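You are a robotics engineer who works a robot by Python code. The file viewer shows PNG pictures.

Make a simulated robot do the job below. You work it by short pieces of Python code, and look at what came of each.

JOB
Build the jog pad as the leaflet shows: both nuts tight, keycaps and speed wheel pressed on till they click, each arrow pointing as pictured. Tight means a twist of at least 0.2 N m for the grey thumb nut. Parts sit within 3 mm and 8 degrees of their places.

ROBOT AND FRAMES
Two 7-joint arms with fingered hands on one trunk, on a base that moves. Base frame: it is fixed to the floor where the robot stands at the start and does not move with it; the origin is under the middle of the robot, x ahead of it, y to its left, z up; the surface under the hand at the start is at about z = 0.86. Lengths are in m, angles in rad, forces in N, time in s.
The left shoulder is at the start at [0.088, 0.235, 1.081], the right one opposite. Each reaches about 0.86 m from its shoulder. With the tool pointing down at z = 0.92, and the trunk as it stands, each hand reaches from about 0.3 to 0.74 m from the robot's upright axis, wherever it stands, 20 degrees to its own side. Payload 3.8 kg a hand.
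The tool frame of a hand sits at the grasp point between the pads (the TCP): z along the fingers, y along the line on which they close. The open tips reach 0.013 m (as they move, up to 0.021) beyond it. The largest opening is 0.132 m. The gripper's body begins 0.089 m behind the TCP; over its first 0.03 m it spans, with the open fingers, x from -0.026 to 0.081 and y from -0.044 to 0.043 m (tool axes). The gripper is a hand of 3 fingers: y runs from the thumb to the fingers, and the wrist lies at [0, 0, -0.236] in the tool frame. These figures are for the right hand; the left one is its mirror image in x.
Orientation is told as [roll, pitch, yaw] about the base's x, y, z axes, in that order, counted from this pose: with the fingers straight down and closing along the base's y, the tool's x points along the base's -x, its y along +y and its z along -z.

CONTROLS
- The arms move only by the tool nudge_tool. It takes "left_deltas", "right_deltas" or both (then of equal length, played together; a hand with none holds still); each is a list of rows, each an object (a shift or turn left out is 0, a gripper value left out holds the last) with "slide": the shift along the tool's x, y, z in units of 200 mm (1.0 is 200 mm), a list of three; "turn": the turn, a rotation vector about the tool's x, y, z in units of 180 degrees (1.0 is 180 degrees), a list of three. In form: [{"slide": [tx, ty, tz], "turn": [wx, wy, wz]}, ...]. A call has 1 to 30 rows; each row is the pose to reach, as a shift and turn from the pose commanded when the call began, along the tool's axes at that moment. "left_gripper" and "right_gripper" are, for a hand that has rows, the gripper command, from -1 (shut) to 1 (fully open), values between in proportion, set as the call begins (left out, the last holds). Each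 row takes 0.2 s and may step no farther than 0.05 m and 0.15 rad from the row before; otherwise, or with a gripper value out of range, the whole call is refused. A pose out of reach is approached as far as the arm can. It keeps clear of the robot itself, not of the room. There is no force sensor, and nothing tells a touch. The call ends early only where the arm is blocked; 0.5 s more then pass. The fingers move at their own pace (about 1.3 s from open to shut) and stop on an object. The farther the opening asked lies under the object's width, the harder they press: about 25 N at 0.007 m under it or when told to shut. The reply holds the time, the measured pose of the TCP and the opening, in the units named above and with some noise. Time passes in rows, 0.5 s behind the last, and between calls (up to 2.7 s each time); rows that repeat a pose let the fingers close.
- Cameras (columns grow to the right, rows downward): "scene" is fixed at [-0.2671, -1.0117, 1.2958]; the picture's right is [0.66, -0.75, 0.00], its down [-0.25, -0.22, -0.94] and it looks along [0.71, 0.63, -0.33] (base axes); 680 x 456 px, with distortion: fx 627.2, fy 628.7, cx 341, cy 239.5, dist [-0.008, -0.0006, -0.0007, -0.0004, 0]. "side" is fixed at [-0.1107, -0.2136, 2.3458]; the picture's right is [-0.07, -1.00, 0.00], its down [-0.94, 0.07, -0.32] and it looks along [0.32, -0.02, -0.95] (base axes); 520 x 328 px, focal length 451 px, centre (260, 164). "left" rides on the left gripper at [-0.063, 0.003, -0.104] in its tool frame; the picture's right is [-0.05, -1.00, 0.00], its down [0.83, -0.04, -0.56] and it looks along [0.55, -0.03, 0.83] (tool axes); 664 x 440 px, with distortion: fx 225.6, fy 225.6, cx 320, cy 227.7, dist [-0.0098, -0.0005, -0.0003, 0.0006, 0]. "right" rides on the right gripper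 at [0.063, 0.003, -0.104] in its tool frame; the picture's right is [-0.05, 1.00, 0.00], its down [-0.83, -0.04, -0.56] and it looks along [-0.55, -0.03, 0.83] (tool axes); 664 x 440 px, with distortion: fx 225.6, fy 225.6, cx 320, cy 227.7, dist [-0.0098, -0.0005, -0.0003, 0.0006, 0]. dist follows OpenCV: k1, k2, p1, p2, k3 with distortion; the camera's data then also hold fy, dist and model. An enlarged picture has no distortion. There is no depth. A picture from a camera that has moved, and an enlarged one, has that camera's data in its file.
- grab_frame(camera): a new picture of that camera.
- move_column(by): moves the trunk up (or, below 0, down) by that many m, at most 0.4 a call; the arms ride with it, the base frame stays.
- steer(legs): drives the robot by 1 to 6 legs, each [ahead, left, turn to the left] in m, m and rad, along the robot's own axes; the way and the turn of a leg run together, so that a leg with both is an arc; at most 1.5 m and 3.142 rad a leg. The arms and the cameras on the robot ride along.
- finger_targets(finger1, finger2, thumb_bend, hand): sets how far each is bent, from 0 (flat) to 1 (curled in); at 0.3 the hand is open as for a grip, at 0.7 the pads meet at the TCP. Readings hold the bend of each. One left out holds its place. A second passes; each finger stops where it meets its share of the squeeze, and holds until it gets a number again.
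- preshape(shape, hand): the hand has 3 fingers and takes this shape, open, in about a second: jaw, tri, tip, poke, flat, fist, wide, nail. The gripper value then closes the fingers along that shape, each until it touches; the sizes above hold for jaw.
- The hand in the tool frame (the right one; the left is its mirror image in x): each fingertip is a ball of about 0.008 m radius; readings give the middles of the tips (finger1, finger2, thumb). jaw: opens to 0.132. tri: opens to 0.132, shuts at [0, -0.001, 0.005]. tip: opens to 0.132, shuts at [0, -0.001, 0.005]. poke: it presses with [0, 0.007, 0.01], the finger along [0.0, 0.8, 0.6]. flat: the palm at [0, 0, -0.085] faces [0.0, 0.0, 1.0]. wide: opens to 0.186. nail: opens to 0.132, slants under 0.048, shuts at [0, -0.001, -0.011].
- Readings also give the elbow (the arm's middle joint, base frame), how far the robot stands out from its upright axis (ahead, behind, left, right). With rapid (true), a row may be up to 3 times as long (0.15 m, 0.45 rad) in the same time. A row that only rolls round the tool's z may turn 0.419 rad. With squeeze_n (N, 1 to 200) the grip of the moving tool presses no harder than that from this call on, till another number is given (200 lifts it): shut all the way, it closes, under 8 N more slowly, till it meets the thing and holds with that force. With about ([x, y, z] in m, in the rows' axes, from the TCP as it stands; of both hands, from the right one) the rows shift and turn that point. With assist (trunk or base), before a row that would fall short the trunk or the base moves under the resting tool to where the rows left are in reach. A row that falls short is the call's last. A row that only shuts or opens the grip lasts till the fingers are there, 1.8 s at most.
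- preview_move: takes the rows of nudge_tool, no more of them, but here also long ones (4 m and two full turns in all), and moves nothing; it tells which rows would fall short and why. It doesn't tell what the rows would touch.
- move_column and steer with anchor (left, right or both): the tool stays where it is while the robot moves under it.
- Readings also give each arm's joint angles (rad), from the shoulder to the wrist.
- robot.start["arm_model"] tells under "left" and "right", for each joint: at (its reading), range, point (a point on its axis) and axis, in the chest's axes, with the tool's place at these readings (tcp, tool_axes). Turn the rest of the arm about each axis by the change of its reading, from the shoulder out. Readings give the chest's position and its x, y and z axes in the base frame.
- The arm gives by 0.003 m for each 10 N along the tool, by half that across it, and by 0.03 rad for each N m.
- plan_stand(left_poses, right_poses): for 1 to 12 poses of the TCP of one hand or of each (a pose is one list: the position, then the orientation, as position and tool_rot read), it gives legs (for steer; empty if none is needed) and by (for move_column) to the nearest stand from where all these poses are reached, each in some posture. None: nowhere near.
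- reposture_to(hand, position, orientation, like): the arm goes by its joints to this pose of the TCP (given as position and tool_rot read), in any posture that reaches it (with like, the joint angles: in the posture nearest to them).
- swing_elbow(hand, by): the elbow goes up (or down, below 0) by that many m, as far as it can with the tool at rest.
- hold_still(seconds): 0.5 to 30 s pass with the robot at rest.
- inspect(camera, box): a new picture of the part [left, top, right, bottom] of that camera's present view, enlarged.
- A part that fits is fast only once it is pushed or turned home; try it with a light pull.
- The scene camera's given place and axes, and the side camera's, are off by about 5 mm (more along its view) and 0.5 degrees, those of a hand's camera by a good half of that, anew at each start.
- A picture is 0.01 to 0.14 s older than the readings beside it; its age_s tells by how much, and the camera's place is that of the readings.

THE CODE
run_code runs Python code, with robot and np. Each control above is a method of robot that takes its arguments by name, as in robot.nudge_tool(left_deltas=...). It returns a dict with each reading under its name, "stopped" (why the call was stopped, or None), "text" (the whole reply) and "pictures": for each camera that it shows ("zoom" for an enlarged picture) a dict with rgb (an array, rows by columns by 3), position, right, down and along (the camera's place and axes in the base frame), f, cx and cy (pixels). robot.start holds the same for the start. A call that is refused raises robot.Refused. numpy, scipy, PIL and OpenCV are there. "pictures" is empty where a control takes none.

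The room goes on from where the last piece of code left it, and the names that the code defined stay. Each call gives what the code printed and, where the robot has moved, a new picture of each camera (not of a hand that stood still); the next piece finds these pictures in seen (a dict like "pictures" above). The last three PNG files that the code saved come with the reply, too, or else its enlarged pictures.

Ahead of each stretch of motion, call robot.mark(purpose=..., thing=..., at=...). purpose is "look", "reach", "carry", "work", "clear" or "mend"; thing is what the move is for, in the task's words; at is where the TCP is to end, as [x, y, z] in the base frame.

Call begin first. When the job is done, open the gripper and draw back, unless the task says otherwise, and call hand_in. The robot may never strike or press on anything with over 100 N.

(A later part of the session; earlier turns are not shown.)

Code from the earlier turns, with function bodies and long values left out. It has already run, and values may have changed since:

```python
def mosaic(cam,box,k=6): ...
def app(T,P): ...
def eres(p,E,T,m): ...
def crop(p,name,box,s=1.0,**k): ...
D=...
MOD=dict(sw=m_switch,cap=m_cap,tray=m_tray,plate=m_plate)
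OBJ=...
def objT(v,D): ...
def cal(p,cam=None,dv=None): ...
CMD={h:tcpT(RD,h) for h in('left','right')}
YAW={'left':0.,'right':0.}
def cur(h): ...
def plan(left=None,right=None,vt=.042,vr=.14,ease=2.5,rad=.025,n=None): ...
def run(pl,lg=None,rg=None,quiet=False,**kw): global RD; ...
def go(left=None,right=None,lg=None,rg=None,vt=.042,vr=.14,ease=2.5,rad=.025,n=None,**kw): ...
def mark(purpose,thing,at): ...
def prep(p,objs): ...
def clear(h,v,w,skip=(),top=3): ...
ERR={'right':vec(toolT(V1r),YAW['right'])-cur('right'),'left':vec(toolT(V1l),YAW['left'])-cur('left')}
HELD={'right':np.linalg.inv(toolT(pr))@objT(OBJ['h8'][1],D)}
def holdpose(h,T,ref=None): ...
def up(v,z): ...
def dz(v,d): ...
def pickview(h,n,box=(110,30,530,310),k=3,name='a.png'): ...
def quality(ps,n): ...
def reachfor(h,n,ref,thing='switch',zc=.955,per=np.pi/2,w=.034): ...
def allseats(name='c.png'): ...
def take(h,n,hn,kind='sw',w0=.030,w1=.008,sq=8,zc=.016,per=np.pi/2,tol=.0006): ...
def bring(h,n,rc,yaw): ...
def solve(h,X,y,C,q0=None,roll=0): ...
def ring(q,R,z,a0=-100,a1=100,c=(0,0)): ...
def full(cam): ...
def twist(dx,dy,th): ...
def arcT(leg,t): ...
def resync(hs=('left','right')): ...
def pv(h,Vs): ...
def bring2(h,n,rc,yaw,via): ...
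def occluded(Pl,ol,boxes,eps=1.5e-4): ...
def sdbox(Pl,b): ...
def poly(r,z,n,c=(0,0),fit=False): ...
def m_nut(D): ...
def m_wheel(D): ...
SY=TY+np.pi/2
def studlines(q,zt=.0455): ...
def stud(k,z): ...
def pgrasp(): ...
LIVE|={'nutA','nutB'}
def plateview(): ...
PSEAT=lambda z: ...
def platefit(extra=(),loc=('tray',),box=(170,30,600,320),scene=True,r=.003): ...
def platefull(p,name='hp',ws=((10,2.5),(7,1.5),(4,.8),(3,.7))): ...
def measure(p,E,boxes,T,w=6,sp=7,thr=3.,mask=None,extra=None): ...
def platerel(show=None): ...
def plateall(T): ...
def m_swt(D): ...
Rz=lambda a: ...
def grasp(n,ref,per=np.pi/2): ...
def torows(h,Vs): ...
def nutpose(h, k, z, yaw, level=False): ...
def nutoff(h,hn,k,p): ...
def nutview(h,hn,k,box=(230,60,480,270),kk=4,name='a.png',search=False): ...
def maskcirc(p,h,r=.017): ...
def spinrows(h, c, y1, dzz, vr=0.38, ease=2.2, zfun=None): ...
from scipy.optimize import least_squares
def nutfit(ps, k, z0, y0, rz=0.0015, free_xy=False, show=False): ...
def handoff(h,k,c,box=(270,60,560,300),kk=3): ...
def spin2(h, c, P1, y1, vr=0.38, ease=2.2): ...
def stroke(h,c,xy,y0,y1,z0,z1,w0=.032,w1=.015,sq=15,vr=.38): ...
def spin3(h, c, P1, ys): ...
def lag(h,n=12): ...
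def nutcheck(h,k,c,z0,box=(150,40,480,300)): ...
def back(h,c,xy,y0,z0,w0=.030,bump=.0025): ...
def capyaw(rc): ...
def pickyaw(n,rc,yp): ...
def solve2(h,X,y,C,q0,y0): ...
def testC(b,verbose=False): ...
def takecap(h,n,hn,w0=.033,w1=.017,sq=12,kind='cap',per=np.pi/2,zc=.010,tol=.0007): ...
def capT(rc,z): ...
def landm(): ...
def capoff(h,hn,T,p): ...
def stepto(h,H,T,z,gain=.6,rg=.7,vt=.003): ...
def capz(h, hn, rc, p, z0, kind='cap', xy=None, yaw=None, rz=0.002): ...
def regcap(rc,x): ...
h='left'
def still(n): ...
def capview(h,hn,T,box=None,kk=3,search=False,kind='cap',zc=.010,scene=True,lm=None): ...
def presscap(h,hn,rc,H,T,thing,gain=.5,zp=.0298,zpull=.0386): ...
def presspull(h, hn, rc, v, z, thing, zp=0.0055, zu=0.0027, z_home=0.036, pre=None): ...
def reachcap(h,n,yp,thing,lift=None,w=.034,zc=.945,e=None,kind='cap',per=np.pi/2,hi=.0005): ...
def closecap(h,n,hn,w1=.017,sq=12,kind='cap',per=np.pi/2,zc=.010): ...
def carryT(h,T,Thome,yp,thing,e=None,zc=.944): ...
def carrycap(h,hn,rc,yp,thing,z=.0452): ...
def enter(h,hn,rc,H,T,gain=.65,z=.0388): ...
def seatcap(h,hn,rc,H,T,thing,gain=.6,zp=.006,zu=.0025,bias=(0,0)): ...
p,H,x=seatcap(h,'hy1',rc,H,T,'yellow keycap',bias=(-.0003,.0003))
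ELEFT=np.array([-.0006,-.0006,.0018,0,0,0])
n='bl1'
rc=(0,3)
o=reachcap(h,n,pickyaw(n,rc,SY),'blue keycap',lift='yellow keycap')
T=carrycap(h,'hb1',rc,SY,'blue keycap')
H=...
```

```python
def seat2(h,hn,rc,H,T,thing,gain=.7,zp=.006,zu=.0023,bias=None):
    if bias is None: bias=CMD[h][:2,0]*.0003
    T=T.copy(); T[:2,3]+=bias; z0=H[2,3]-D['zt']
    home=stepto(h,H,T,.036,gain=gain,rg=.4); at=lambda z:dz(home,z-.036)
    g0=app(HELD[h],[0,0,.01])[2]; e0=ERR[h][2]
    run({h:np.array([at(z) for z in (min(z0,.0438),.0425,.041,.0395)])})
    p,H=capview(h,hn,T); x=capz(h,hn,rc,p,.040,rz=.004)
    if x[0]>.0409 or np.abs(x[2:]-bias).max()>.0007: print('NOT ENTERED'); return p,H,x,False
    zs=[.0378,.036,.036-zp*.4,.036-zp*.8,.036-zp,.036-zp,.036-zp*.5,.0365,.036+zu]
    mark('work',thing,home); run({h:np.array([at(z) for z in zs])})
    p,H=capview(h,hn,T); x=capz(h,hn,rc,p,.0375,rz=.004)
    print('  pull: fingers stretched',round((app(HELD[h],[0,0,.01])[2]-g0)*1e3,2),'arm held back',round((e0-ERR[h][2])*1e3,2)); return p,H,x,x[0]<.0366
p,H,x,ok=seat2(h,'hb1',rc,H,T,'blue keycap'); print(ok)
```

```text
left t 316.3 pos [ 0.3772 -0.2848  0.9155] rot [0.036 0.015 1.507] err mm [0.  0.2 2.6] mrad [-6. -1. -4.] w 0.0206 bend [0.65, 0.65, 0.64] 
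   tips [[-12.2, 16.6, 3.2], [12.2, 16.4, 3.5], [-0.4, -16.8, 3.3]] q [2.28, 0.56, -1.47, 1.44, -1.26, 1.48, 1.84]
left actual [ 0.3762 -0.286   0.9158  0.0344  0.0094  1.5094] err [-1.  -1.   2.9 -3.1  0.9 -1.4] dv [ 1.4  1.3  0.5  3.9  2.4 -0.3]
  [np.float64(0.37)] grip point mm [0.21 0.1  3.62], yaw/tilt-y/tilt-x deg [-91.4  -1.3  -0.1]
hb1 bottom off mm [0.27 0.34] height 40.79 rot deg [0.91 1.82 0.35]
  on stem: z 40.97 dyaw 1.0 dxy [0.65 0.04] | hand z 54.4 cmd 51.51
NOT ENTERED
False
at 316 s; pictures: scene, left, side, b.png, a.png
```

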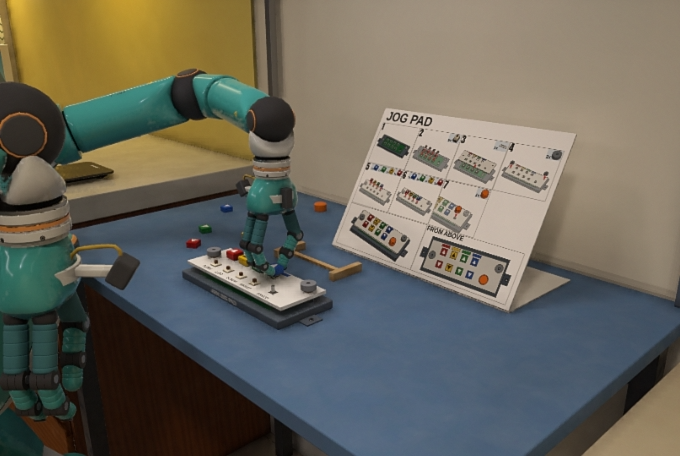

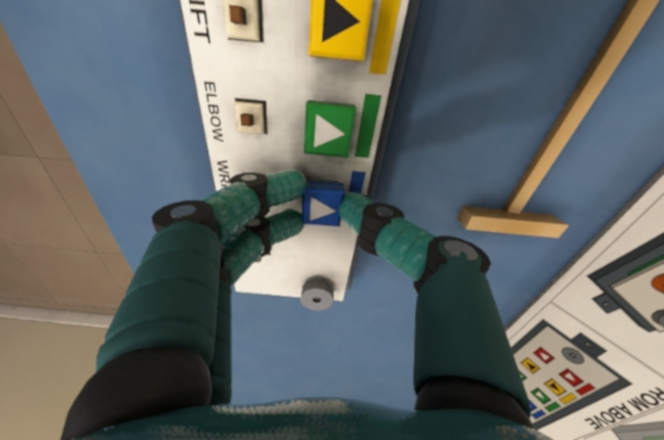

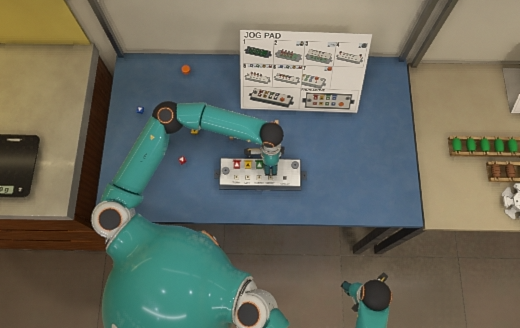

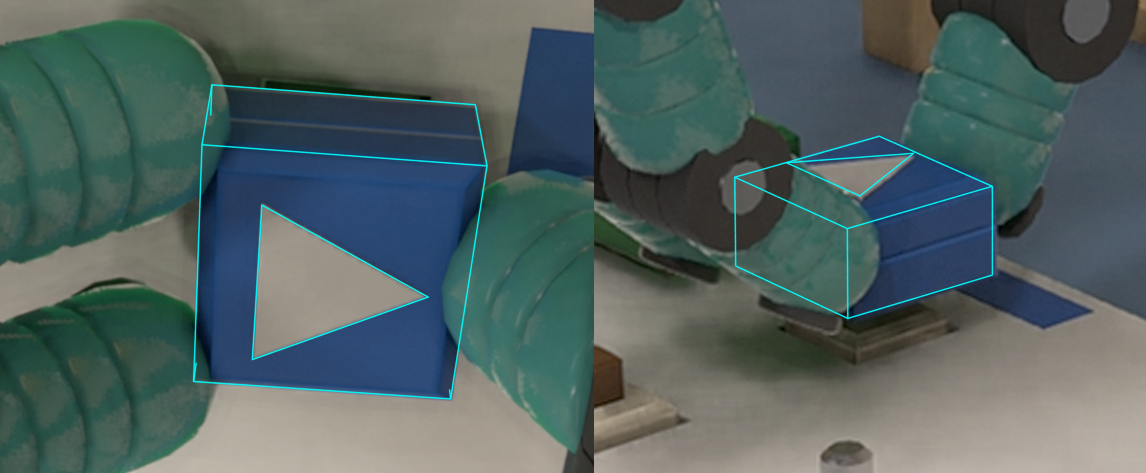

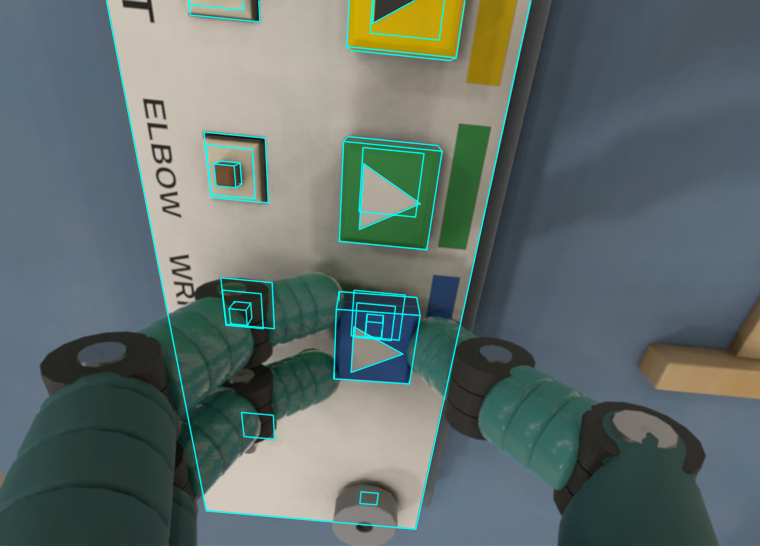

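```python
a=cur(h); b=a+[-.0006,-.0004,0,0,0,0]
run({h:np.array([dz(a*.5+b*.5,.0008),dz(b,.0008),dz(b,0),dz(b,-.0006)])})
p,H=capview(h,'hb1',T); x=capz(h,'hb1',rc,p,.040,rz=.004)
```

```text
left t 317.4 pos [ 0.3759 -0.2846  0.9127] rot [0.036 0.012 1.506] err mm [-0.7  0.8  0.4] mrad [-3. -1. -5.] w 0.0206 bend [0.65, 0.65, 0.64] 
   tips [[-12.2, 16.6, 3.2], [12.2, 16.4, 3.5], [-0.9, -16.9, 4.7]] q [2.28, 0.56, -1.47, 1.44, -1.26, 1.48, 1.84]
left actual [ 0.3761 -0.2858  0.9139  0.0347  0.0084  1.5116] err [-0.5 -0.5  1.6 -2.8 -0.2  0.7] dv [ 2.   0.7 -0.   1.6  2.1 -0.2]
  [np.float64(0.3)] grip point mm [0.29 0.03 3.96], yaw/tilt-y/tilt-x deg [-91.3  -0.8  -0.5]
hb1 bottom off mm [0.25 0.03] height 38.53 rot deg [0.45 1.42 0.6 ]
  on stem: z 38.27 dyaw 0.8 dxy [ 0.52 -0.19] | hand z 52.48 cmd 50.91
at 317 s; pictures: scene, side, b.png, a.png
```

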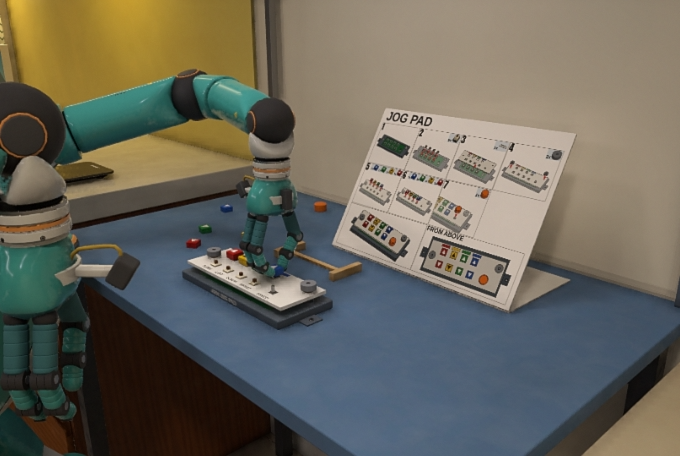

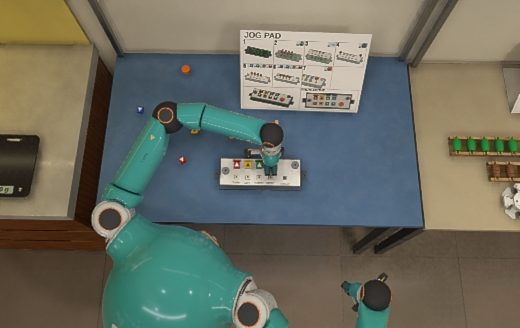

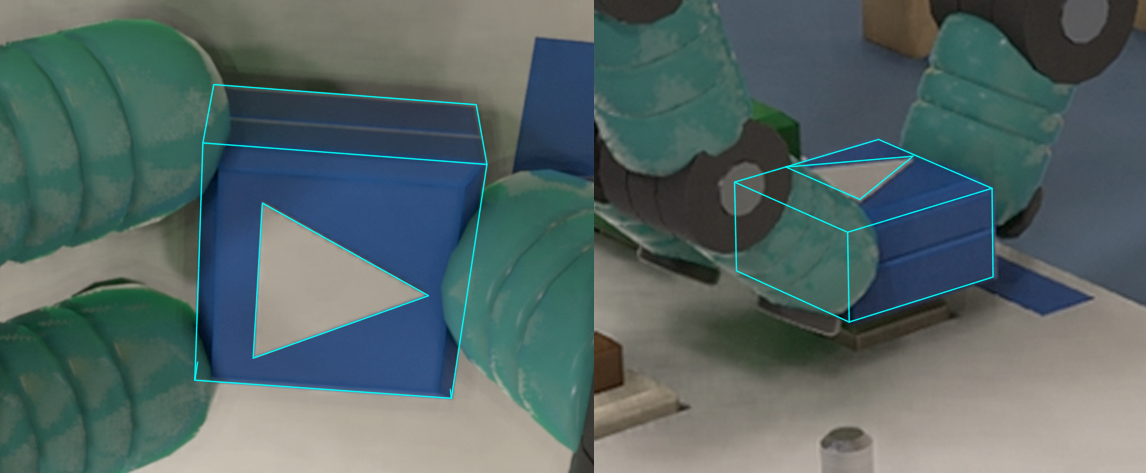

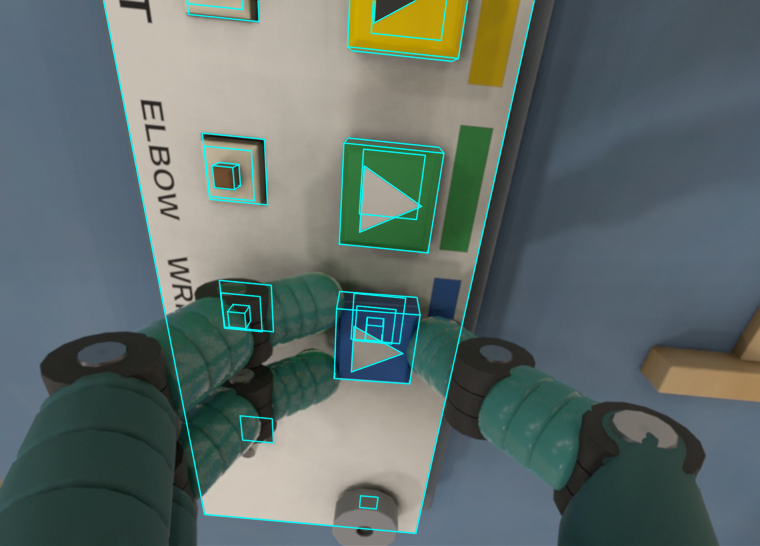

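```python
def press(h,hn,rc,home,T,thing,zp=.006,zu=.0023,g0=None,e0=None):
    at=lambda z:dz(home,z-.036); g0=app(HELD[h],[0,0,.01])[2] if g0 is None else g0; e0=ERR[h][2] if e0 is None else e0
    zs=[.0372,.036-zp*.15,.036-zp*.5,.036-zp*.85,.036-zp,.036-zp,.036-zp*.5,.0365,.036+zu]
    mark('work',thing,home); run({h:np.array([at(z) for z in zs])})
    p,H=capview(h,hn,T); x=capz(h,hn,rc,p,.0375,rz=.004)
    print('  pull: fingers stretched',round((app(HELD[h],[0,0,.01])[2]-g0)*1e3,2),'arm held back',round((e0-ERR[h][2])*1e3,2)); return p,H,x,x[0]<.0366
p,H,x,ok=press(h,'hb1',rc,up(cur(h),D['zt']+.0482),T,'blue keycap',e0=.0021); print(ok)
```

```text
left t 319.5 pos [ 0.3762 -0.2845  0.9126] rot [0.035 0.013 1.505] err mm [-0.4  0.9  0.7] mrad [-5. -2. -6.] w 0.0204 bend [0.65, 0.65, 0.64] 
   tips [[-12.2, 17.3, 4.6], [12.2, 16.4, 3.5], [-0.9, -16.9, 4.7]] q [2.28, 0.56, -1.47, 1.44, -1.26, 1.48, 1.84]
left actual [ 0.3759 -0.2856  0.9123  0.0354  0.0074  1.509 ] err [-0.7 -0.2  0.5 -2.1 -1.2 -1.8] dv [0.1 2.2 1.1 2.6 1.  0.6]
  [np.float64(0.5)] grip point mm [0.68 0.   4.94], yaw/tilt-y/tilt-x deg [-91.4  -0.9  -1.4]
hb1 bottom off mm [ 0.17 -0.07] height 36.02 rot deg [0.47 0.57 0.3 ]
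  on stem: z 36.19 dyaw 0.4 dxy [ 0.29 -0.03] | hand z 50.95 cmd 50.5
  pull: fingers stretched 0.98 arm held back 1.65
True
at 320 s; pictures: scene, side, b.png, a.png
```

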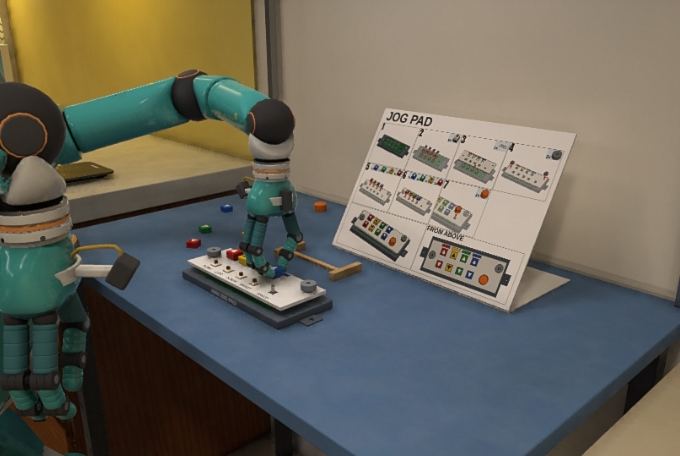

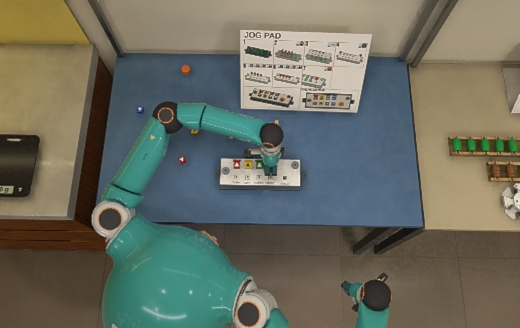

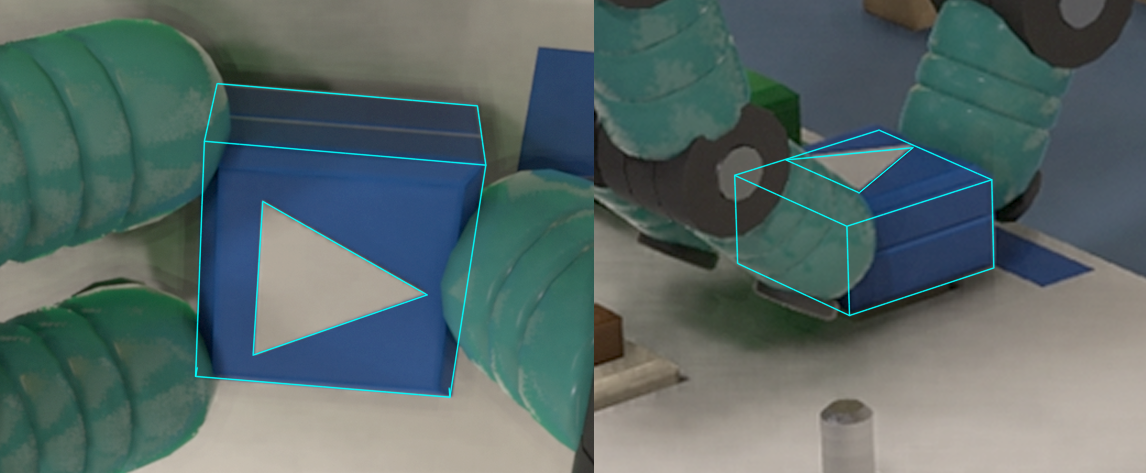

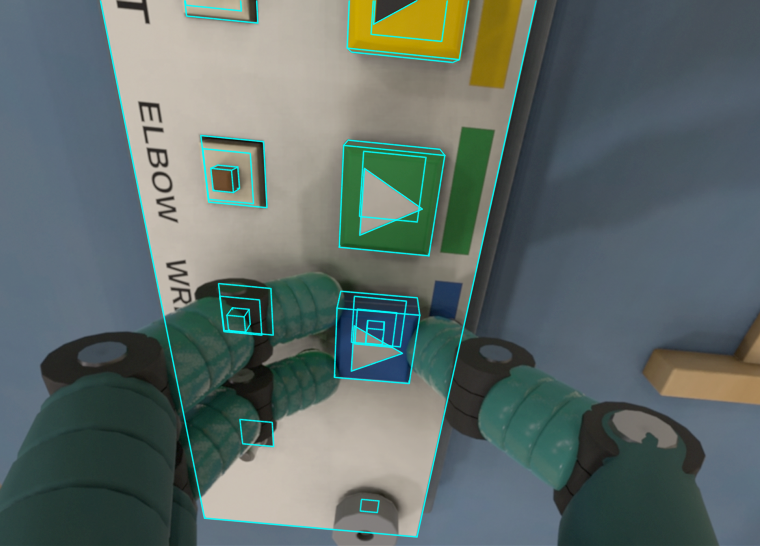

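```python
regcap(rc,x)
n='re2'; rc=(1,0); still(n)
o=reachcap(h,n,pickyaw(n,rc,SY),'red keycap',lift='blue keycap',zc=.950)
if o: zz=closecap(h,n,'hr2')
```

```text
re2 scene check: shift [0. 0. 0. 0.] contrast 1.9
re2 yaw 116.5 clear [(-0.1, 'table'), (37.6, 'gr1/T'), (74.5, 'ye2/T')]
16 rows; min clearance on the way (19.3, 'table')
left t 323.8 pos [0.4309 0.0163 0.8763] rot [0.035 0.001 2.031] err mm [-0.7 -0.8  1.7] mrad [-2.  3. -2.] w 0.035 bend [0.6, 0.6, 0.59] 
   tips [[-12.1, 24.5, 4.8], [11.4, 24.3, 5.2], [0.5, -25.9, 4.5]] q [2.14, 1.54, -1.56, 2.36, -1.35, 1.35, 2.26]
left actual [ 0.4311  0.0166  0.877   0.0354 -0.0002  2.0333] err [-0.4 -0.5  2.5  4.  -0.2  0.7] dv [ 0.9  0.1  1.  -0.8  1.3 -1.1]
left to grasp, tool axes mm/mrad [0.  0.1 1.2 4.  0.2 0.7]
left t 325.6 pos [0.432  0.0184 0.8758] rot [0.035 0.001 2.031] err mm [0.5 1.4 2.2] mrad [-2.  3. -2.] w 0.0215 bend [0.65, 0.65, 0.64] 
   tips [[-11.7, 17.2, 3.9], [11.9, 17.2, 4.2], [-0.7, -18.5, 3.9]] q [2.14, 1.54, -1.56, 2.36, -1.35, 1.35, 2.26]
left hr2 [np.float64(0.53)] grip point mm [ 0.01 -0.01  3.43], yaw/tilt-y/tilt-x deg [88.7 -0.  -3. ]
at 326 s; pictures: scene, left, side, a.png, b.png
```

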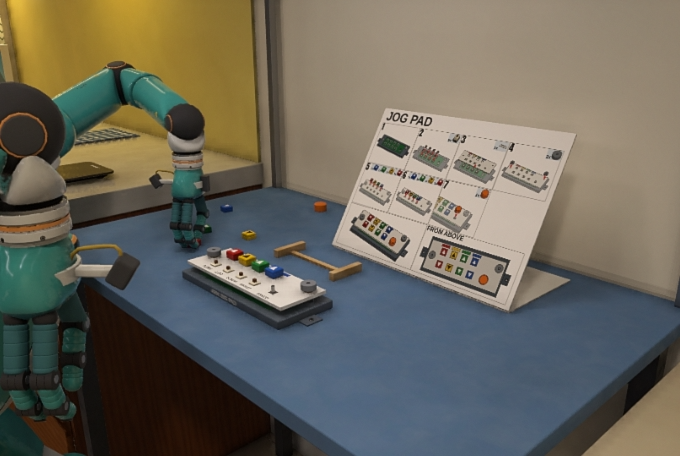

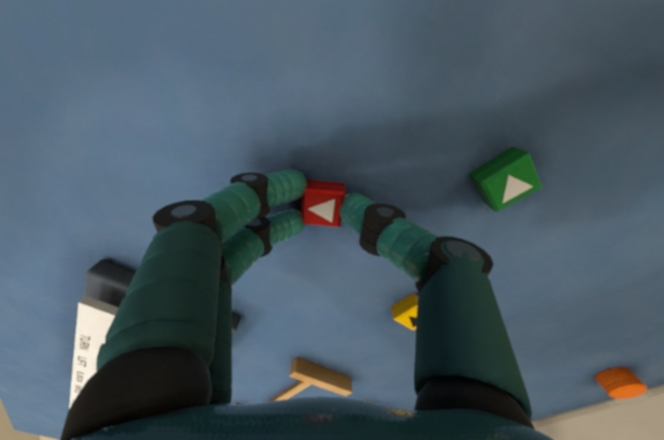

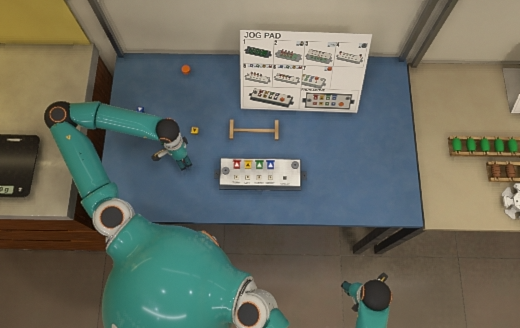

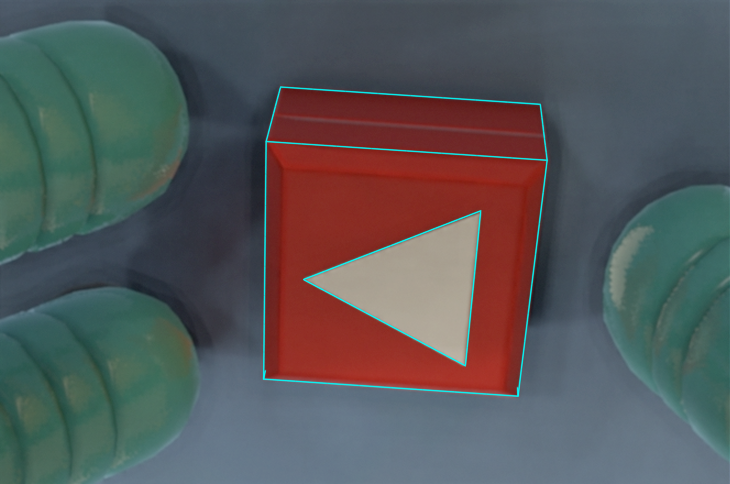

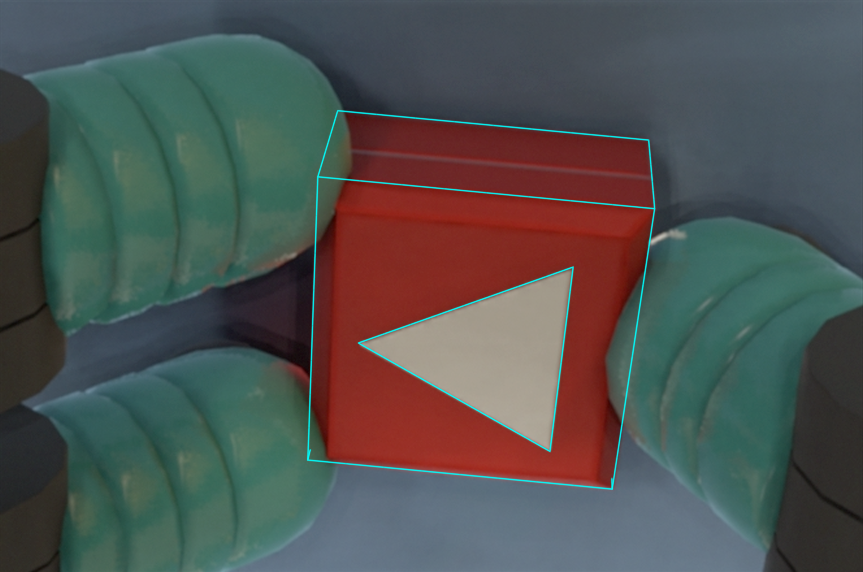

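```python
def rowcheck(names,name='c.png'):
    p=mosaic('scene',[185,235,330,310],6); prep(p,[]); q=cal(p); out={}
    for n in names:
        v0=OBJ[n][1].copy(); k=OBJ[n][0]; E,B=MOD[k](D); x=np.array([v0[2],0,0.]); TT_=lambda x:objT([v0[0]+x[1],v0[1]+x[2],x[0],v0[3]],D)
        oth=[m for m in LIVE if m!=n and (m[0]=='k' or m.startswith('nut'))]
        def ex(P,c):
            o=np.zeros(len(P),bool)
            for m in oth:
                Ti=np.linalg.inv(objT(OBJ[m][1],D)); Bm=[(b[0],b[1],b[2],b[3]+.002,b[4]+.0005,b[5] if b[5]<0 else b[5]+.0005) for b in MOD[OBJ[m][0]](D)[1]]; o|=occluded(app(Ti,P),app(Ti,c),Bm)
            return o
        for w in (6,4,3):
            m=measure(q,E,B,TT_(x),w=w,sp=4,extra=ex); x=least_squares(lambda x:np.r_[eres(q,E,TT_(x),m)*np.clip(m['g']/12,.1,1)**.5*.4,x[1:]/.0002],x,loss='soft_l1',f_scale=.3,x_scale=1e-4).x
        out[n]=x; print(n,(x*1e3).round(2),len(m['I']))
    crop(q,name,[0,0,p['rgb'].shape[1],p['rgb'].shape[0]],s=1.5,step=0); return out
rowcheck(['k00','k01','k02','k03'])
T=carrycap(h,'hr2',rc,SY,'red keycap')
if T is not None: p,H=capview(h,'hr2',T,search=True); print(clear(h,holdpose(h,capT(rc,.036)),.0178))
```

```text
k00 [36.18  0.3  -0.09] 120
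k01 [36.08  0.23 -0.09] 126
k02 [36.33 -0.05  0.03] 127
k03 [36.24  0.01 -0.02] 142
13 rows; min clearance (1.6, 'k00/T')
left t 328.5 pos [ 0.347  -0.1666  0.9197] rot [0.039 0.006 1.503] err mm [0.3 1.6 1. ] mrad [-6.  0.  2.] w 0.0215 bend [0.65, 0.65, 0.64] 
   tips [[-11.6, 15.7, 5.1], [11.9, 17.2, 4.2], [-0.7, -18.5, 3.9]] q [2.29, 0.87, -1.45, 1.98, -1.23, 1.43, 2.07]
left actual [ 0.3457 -0.1687  0.9209  0.0401  0.0045  1.5076] err [-1.  -0.5  2.2  1.2  4.2  6.1] dv [ 0.6  0.8  0.7 -2.1  2.3 -0.9]
  [np.float64(0.5)] grip point mm [ 0.43 -0.23  3.9 ], yaw/tilt-y/tilt-x deg [89.   0.5 -3.1]
hr2 bottom off mm [-0.1 -0.5] height 45.59 rot deg [-0.84 -0.71  0.61]
[(-1.3, 'k00/T'), (2.0, 'plate/T'), (5.4, 's10/T')]
at 329 s; pictures: scene, left, side, c.png, b.png, a.png
```

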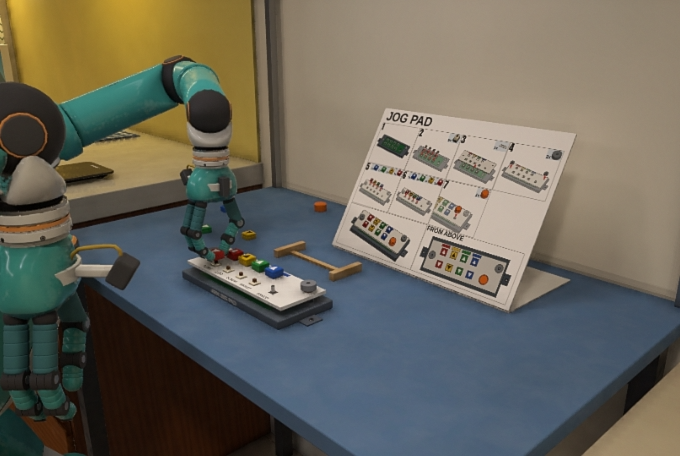

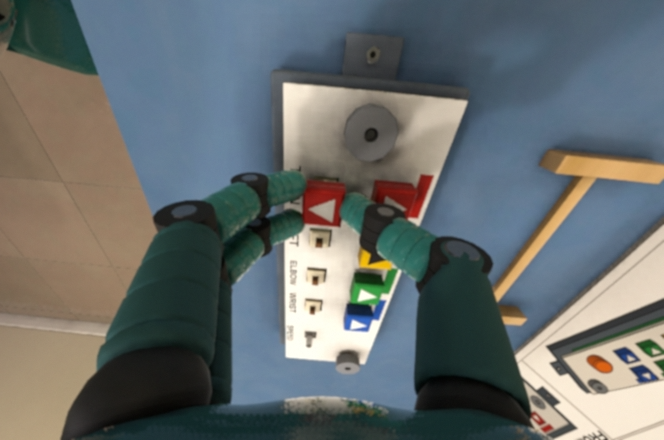

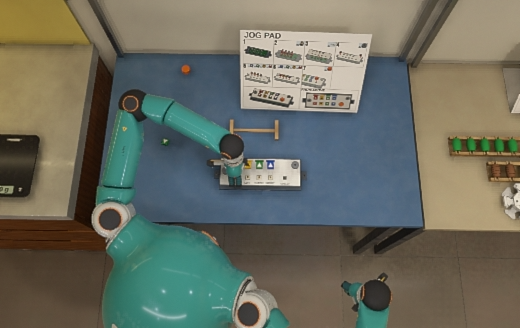

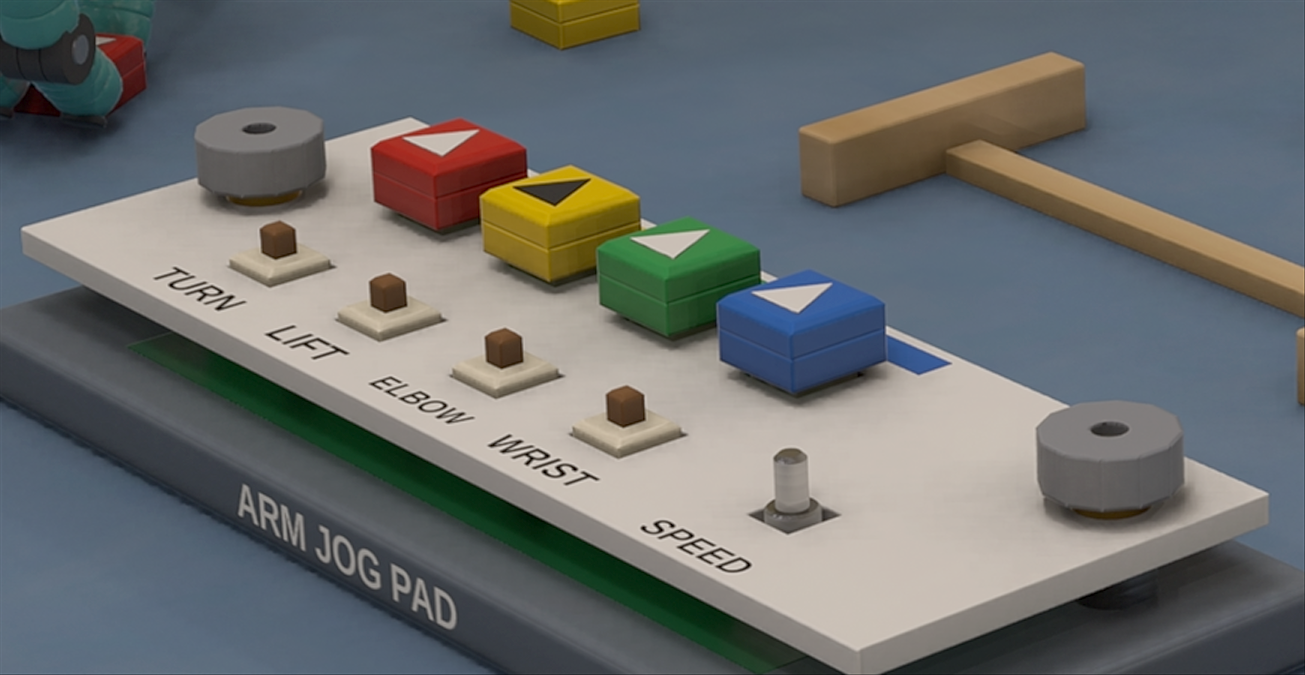

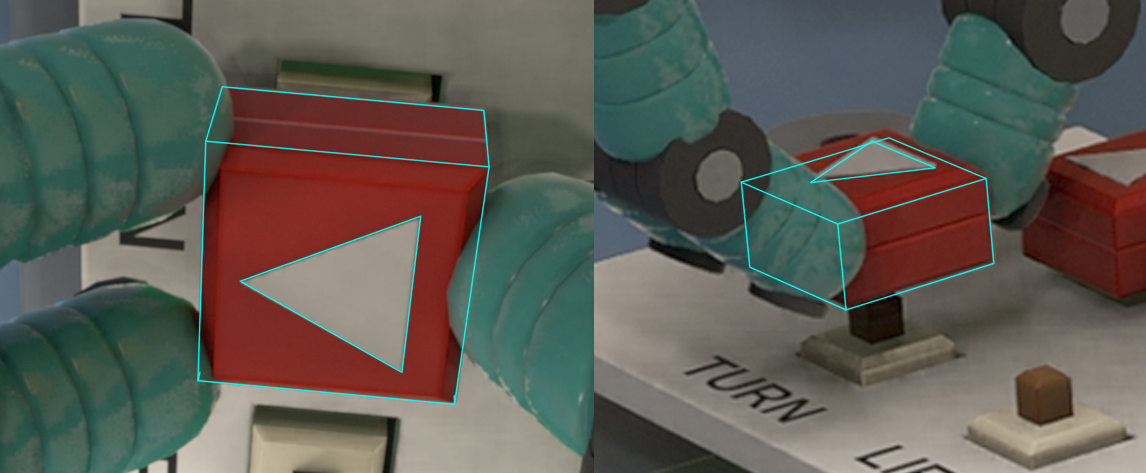

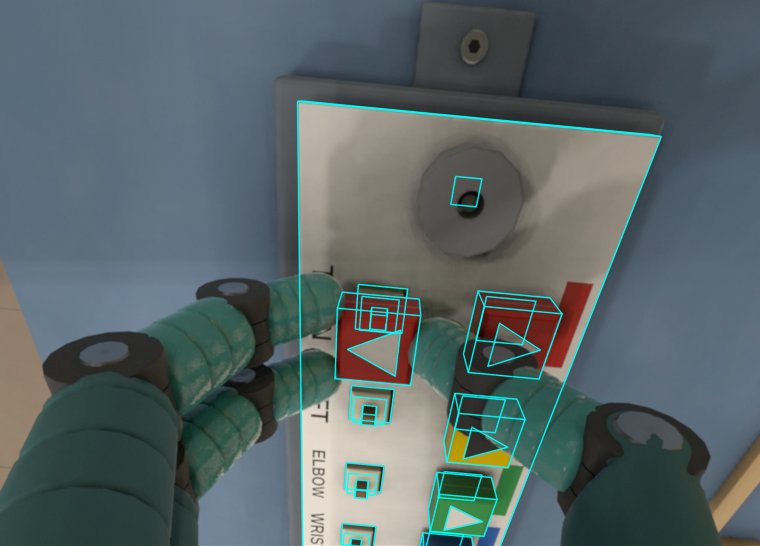

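```python
p,H,x,ok=seat2(h,'hr2',rc,H,T,'red keycap',gain=.6); print(ok)
```

```text
left t 329.6 pos [ 0.3467 -0.167   0.9136] rot [ 0.048 -0.001  1.496] err mm [-0.1  1.2  1. ] mrad [-4.  4. -1.] w 0.0215 bend [0.65, 0.65, 0.64] 
   tips [[-11.6, 15.7, 5.1], [11.9, 17.2, 4.2], [-0.7, -18.5, 3.9]] q [2.28, 0.87, -1.46, 1.98, -1.24, 1.43, 2.06]
left actual [ 0.3456 -0.1685  0.9146  0.0461 -0.0019  1.4999] err [-1.2 -0.3  2.   1.8  3.3  2.7] dv [ 0.4  0.6  0.7 -2.1  1.9 -1.6]
  [np.float64(0.5)] grip point mm [-0.02 -0.21  3.16], yaw/tilt-y/tilt-x deg [89.1 -0.3 -3.3]
hr2 bottom off mm [-0.17  0.74] height 40.05 rot deg [ 0.4  -0.69  0.31]
  on stem: z 39.68 dyaw -0.2 dxy [-0.34  0.15] | hand z 53.22 cmd 51.24
left t 331.7 pos [ 0.3465 -0.1669  0.9107] rot [ 0.048 -0.001  1.496] err mm [-0.3  1.3 -0.7] mrad [-4.  4. -1.] w 0.0215 bend [0.65, 0.65, 0.64] 
   tips [[-11.6, 15.7, 5.1], [11.9, 17.2, 4.2], [-0.7, -18.5, 3.9]] q [2.28, 0.87, -1.46, 1.98, -1.24, 1.42, 2.06]
left actual [ 0.3457 -0.1686  0.9116  0.0457 -0.0019  1.4996] err [-1.2 -0.4  0.2  1.3  3.4  2.4] dv [-0.1  0.1  1.4 -1.6  1.6 -3.2]
  [np.float64(0.55)] grip point mm [ 0.22 -0.38  3.92], yaw/tilt-y/tilt-x deg [88.9  0.5 -3. ]
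hr2 bottom off mm [-0.03  0.24] height 36.3 rot deg [-0.38 -0.39  0.08]
  on stem: z 36.46 dyaw 0.1 dxy [-0.12  0.11] | hand z 50.23 cmd 50.04
  pull: fingers stretched 0.02 arm held back 1.98
True
at 332 s; pictures: scene, left, side, b.png, a.png
```

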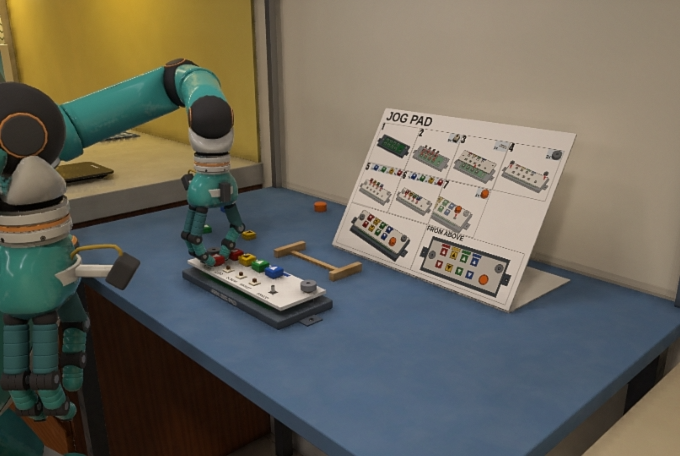

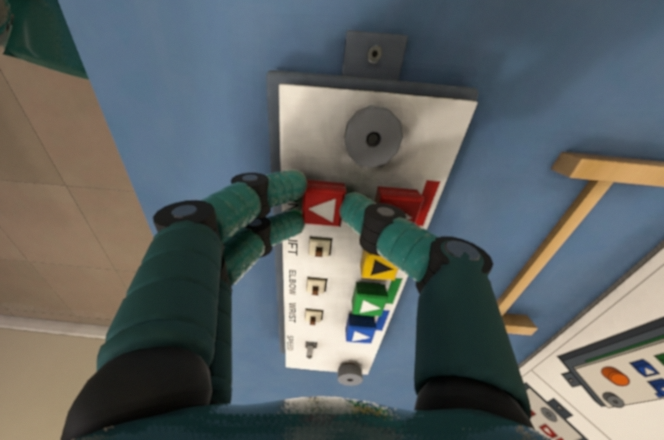

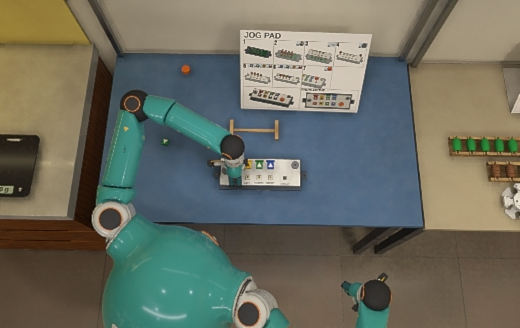

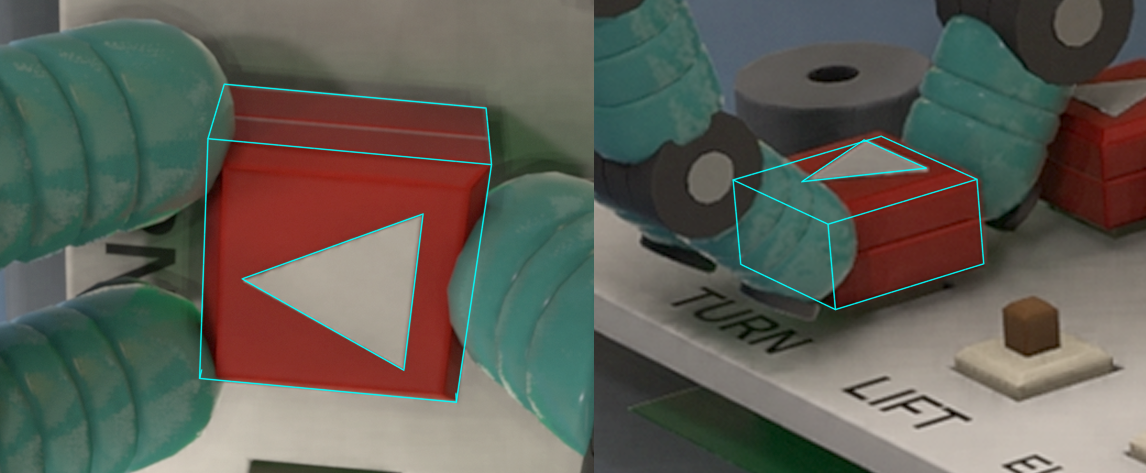

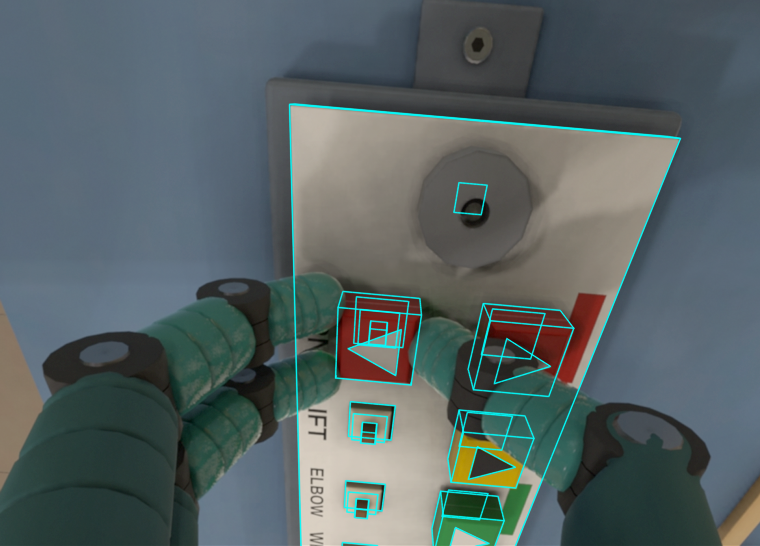

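```python
def reach2(h,n,yp,thing,wrel=.025,w=.034,zc=.948,per=np.pi/2,hi=.0002,hh=.024):
    k=dict(left='lg',right='rg')[h]; g=grasp(n,yp,per); c0=cur(h); tg=g-ELEFT+[0,0,hi,0,0,0]
    print(n,'yaw',np.degrees(g[5]).round(1),'clear',clear(h,g,w,skip=(n,)))
    c1=c0+np.r_[CMD[h][:3,1]*[1,1,0]*.0012,0,0,0]
    wp=[up(c1,.936),np.r_[c1[:2]*.88+tg[:2]*.12,zc,c0[3:5],c0[5]+(tg[5]-c0[5])*.1],np.r_[tg[:2],zc-.015,tg[3:]],dz(tg,hh)]
    V=plan(**{h:wp},ease=3.2,rad=.02)[h]; V=np.r_[[dz(c1,.0005),dz(c1,.004)],V]; V[2,:2]=c1[:2]
    print(len(V),'rows; clearance on the way',[clear(h,v,wrel,top=1,skip=(n,))[0] for v in V[:6]],min(clear(h,v,wrel,top=1,skip=(n,))[0] for v in V[4:]))
    t=robot.preview_move(**{h+'_deltas':torows(h,np.r_[V[:29],[tg]])})['text']
    if 'every row' not in t: print(t); return None
    mark('reach',thing,g); run({h:V},**{k:wrel})
    p=pickview(h,n,box=(200,110,440,270)); g=grasp(n,YAW[h],per); e=(ERR[h]*.5+ELEFT*.5); e[3:]=0
    return go(**{h:[g-e+[0,0,hi,0,0,0]],k:w},vt=.009,ease=2),g
regcap(rc,x)
n='ye2'; rc=(1,1); still(n)
o=reach2(h,n,pickyaw(n,rc,SY),'yellow keycap')
if o: zz=closecap(h,n,'hy2')
```

```text
ye2 scene check: shift [0. 0. 0. 0.] contrast 1.6
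ye2 yaw 81.8 clear [(-0.1, 'table'), (66.6, 'gr1/F'), (102.1, 'plate/F')]
12 rows; clearance on the way [(-3.1, 'k00/T'), (-1.5, 'k00/T'), (1.8, 'k00/T'), (16.2, 'k00/T'), (25.0, 'k10/F'), (24.0, 'nutL/F')] (22.3, 'table')
left t 334.4 pos [ 0.5397 -0.0288  0.8982] rot [0.034 0.004 1.427] err mm [ 0.5  0.7 -0.1] mrad [-4.  3. -1.] w 0.0243 bend [0.63, 0.62, 0.63] 
   tips [[-10.8, 20.1, 4.7], [12.1, 21.3, 5.0], [-0.2, -22.0, 3.8]] q [2.08, 1.38, -1.47, 1.88, -1.31, 1.49, 1.36]
left actual [ 0.5393 -0.0299  0.9005  0.0339  0.0041  1.4307] err [ 0.1 -0.4  2.2  2.4  4.1  3.1] dv [ 1.   1.1  1.  -1.8  1.7  0.3]
  fit ye2 (122, 122, np.float64(0.55)) align (array([ 0.0014, -0.0014,  0.0008]), np.float64(2.6920980145680042))
left t 335.7 pos [ 0.5399 -0.0304  0.8745] rot [0.034 0.006 1.43 ] err mm [ 1.1 -0.8  0.4] mrad [-6.  3.  2.] w 0.033 bend [0.6, 0.6, 0.6] 
   tips [[-11.9, 25.2, 5.1], [12.7, 25.0, 6.3], [-0.2, -26.0, 3.5]] q [2.04, 1.37, -1.48, 1.89, -1.35, 1.44, 1.37]
left actual [ 0.5385 -0.0317  0.8757  0.0326  0.0011  1.4298] err [-0.4 -2.1  1.7  1.2  1.1  2.2] dv [0.7 0.1 1.  0.3 1.  0.1]
left to grasp, tool axes mm/mrad [-1.6  0.1 -0.1  1.2 -1.2  2.1]
left t 337.5 pos [ 0.538  -0.0299  0.8751] rot [0.035 0.003 1.43 ] err mm [-0.9 -1.1  0.9] mrad [-2.  4.  2.] w 0.0196 bend [0.65, 0.65, 0.64] 
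   tips [[-11.1, 17.1, 5.7], [12.8, 16.4, 4.7], [-0.3, -17.0, 4.3]] q [2.04, 1.37, -1.48, 1.9, -1.35, 1.44, 1.37]
left hy2 [np.float64(0.43)] grip point mm [-0.69  0.08  3.51], yaw/tilt-y/tilt-x deg [92.4  0.6 -3.4]
at 338 s; pictures: scene, left, side, a.png, b.png
```

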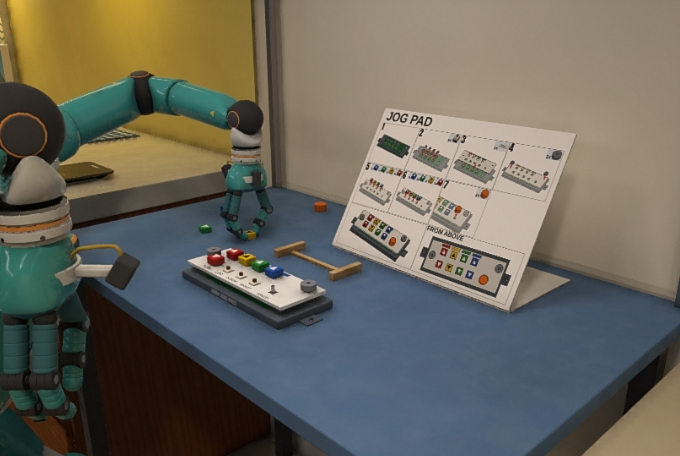

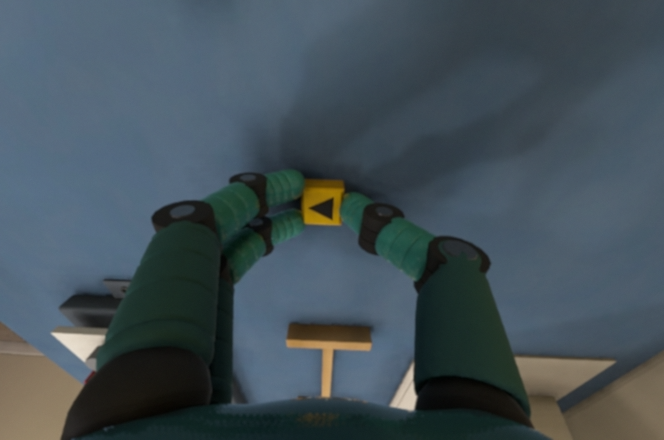

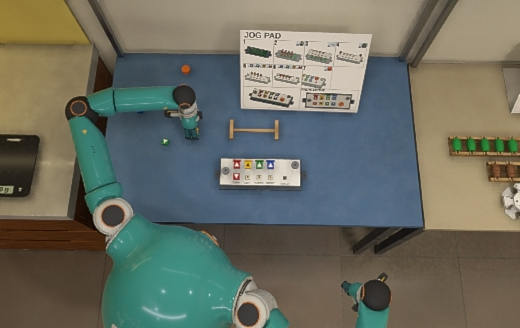

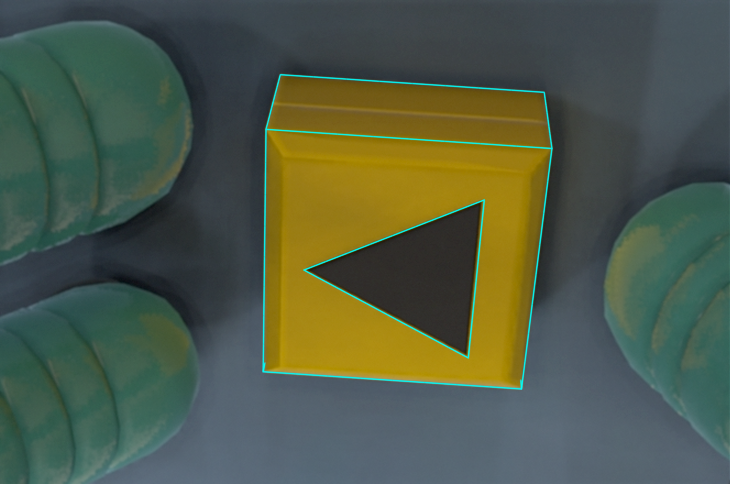

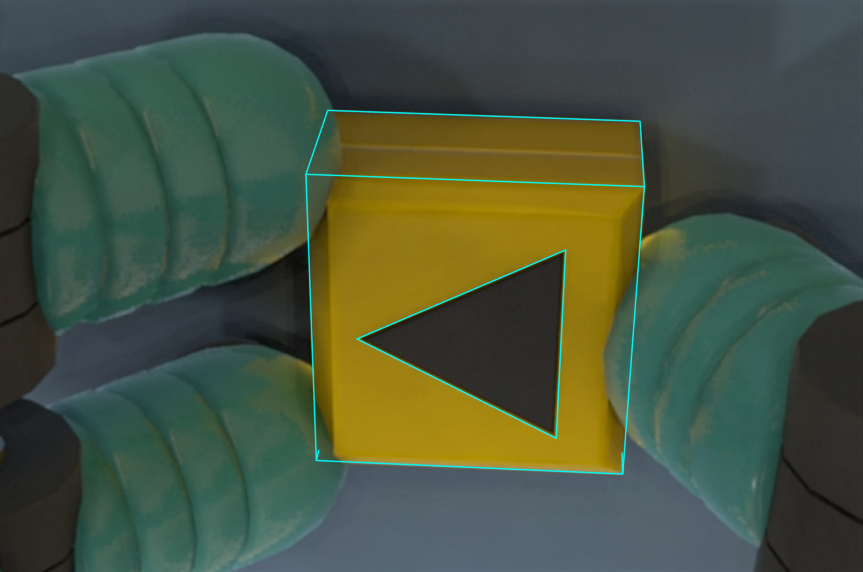

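```python
o=rowcheck(['k00','k01','k10'])
if max(v[0] for v in o.values())<.0366:
    T=carrycap(h,'hy2',rc,SY,'yellow keycap')
    if T is not None: p,H=capview(h,'hy2',T,search=True)
```

```text
k00 [36.17  0.41 -0.1 ] 120
k01 [36.09  0.22 -0.09] 126
k10 [36.3   0.14 -0.06] 136
14 rows; min clearance (1.7, 'k01/T')
left t 340.8 pos [ 0.3431 -0.2063  0.9194] rot [ 0.043 -0.001  1.438] err mm [-0.1  0.5  0.6] mrad [-3.  2.  1.] w 0.0184 bend [0.64, 0.65, 0.64] 
   tips [[-12.3, 17.9, 5.8], [12.8, 16.4, 4.7], [0.0, -18.0, 4.5]] q [2.29, 0.75, -1.44, 1.83, -1.24, 1.46, 1.97]
left actual [ 0.342  -0.2071  0.9207  0.0434 -0.0002  1.442 ] err [-1.3 -0.3  1.9  2.1  3.6  5.3] dv [ 0.8  1.   0.5 -2.9  0.1 -3.8]
  [np.float64(0.4)] grip point mm [-0.33 -0.2   4.43], yaw/tilt-y/tilt-x deg [92.8  0.7 -2.8]
hy2 bottom off mm [-0.44 -0.26] height 44.89 rot deg [-0.76 -0.2   0.69]
at 341 s; pictures: scene, left, side, c.png, b.png, a.png
```

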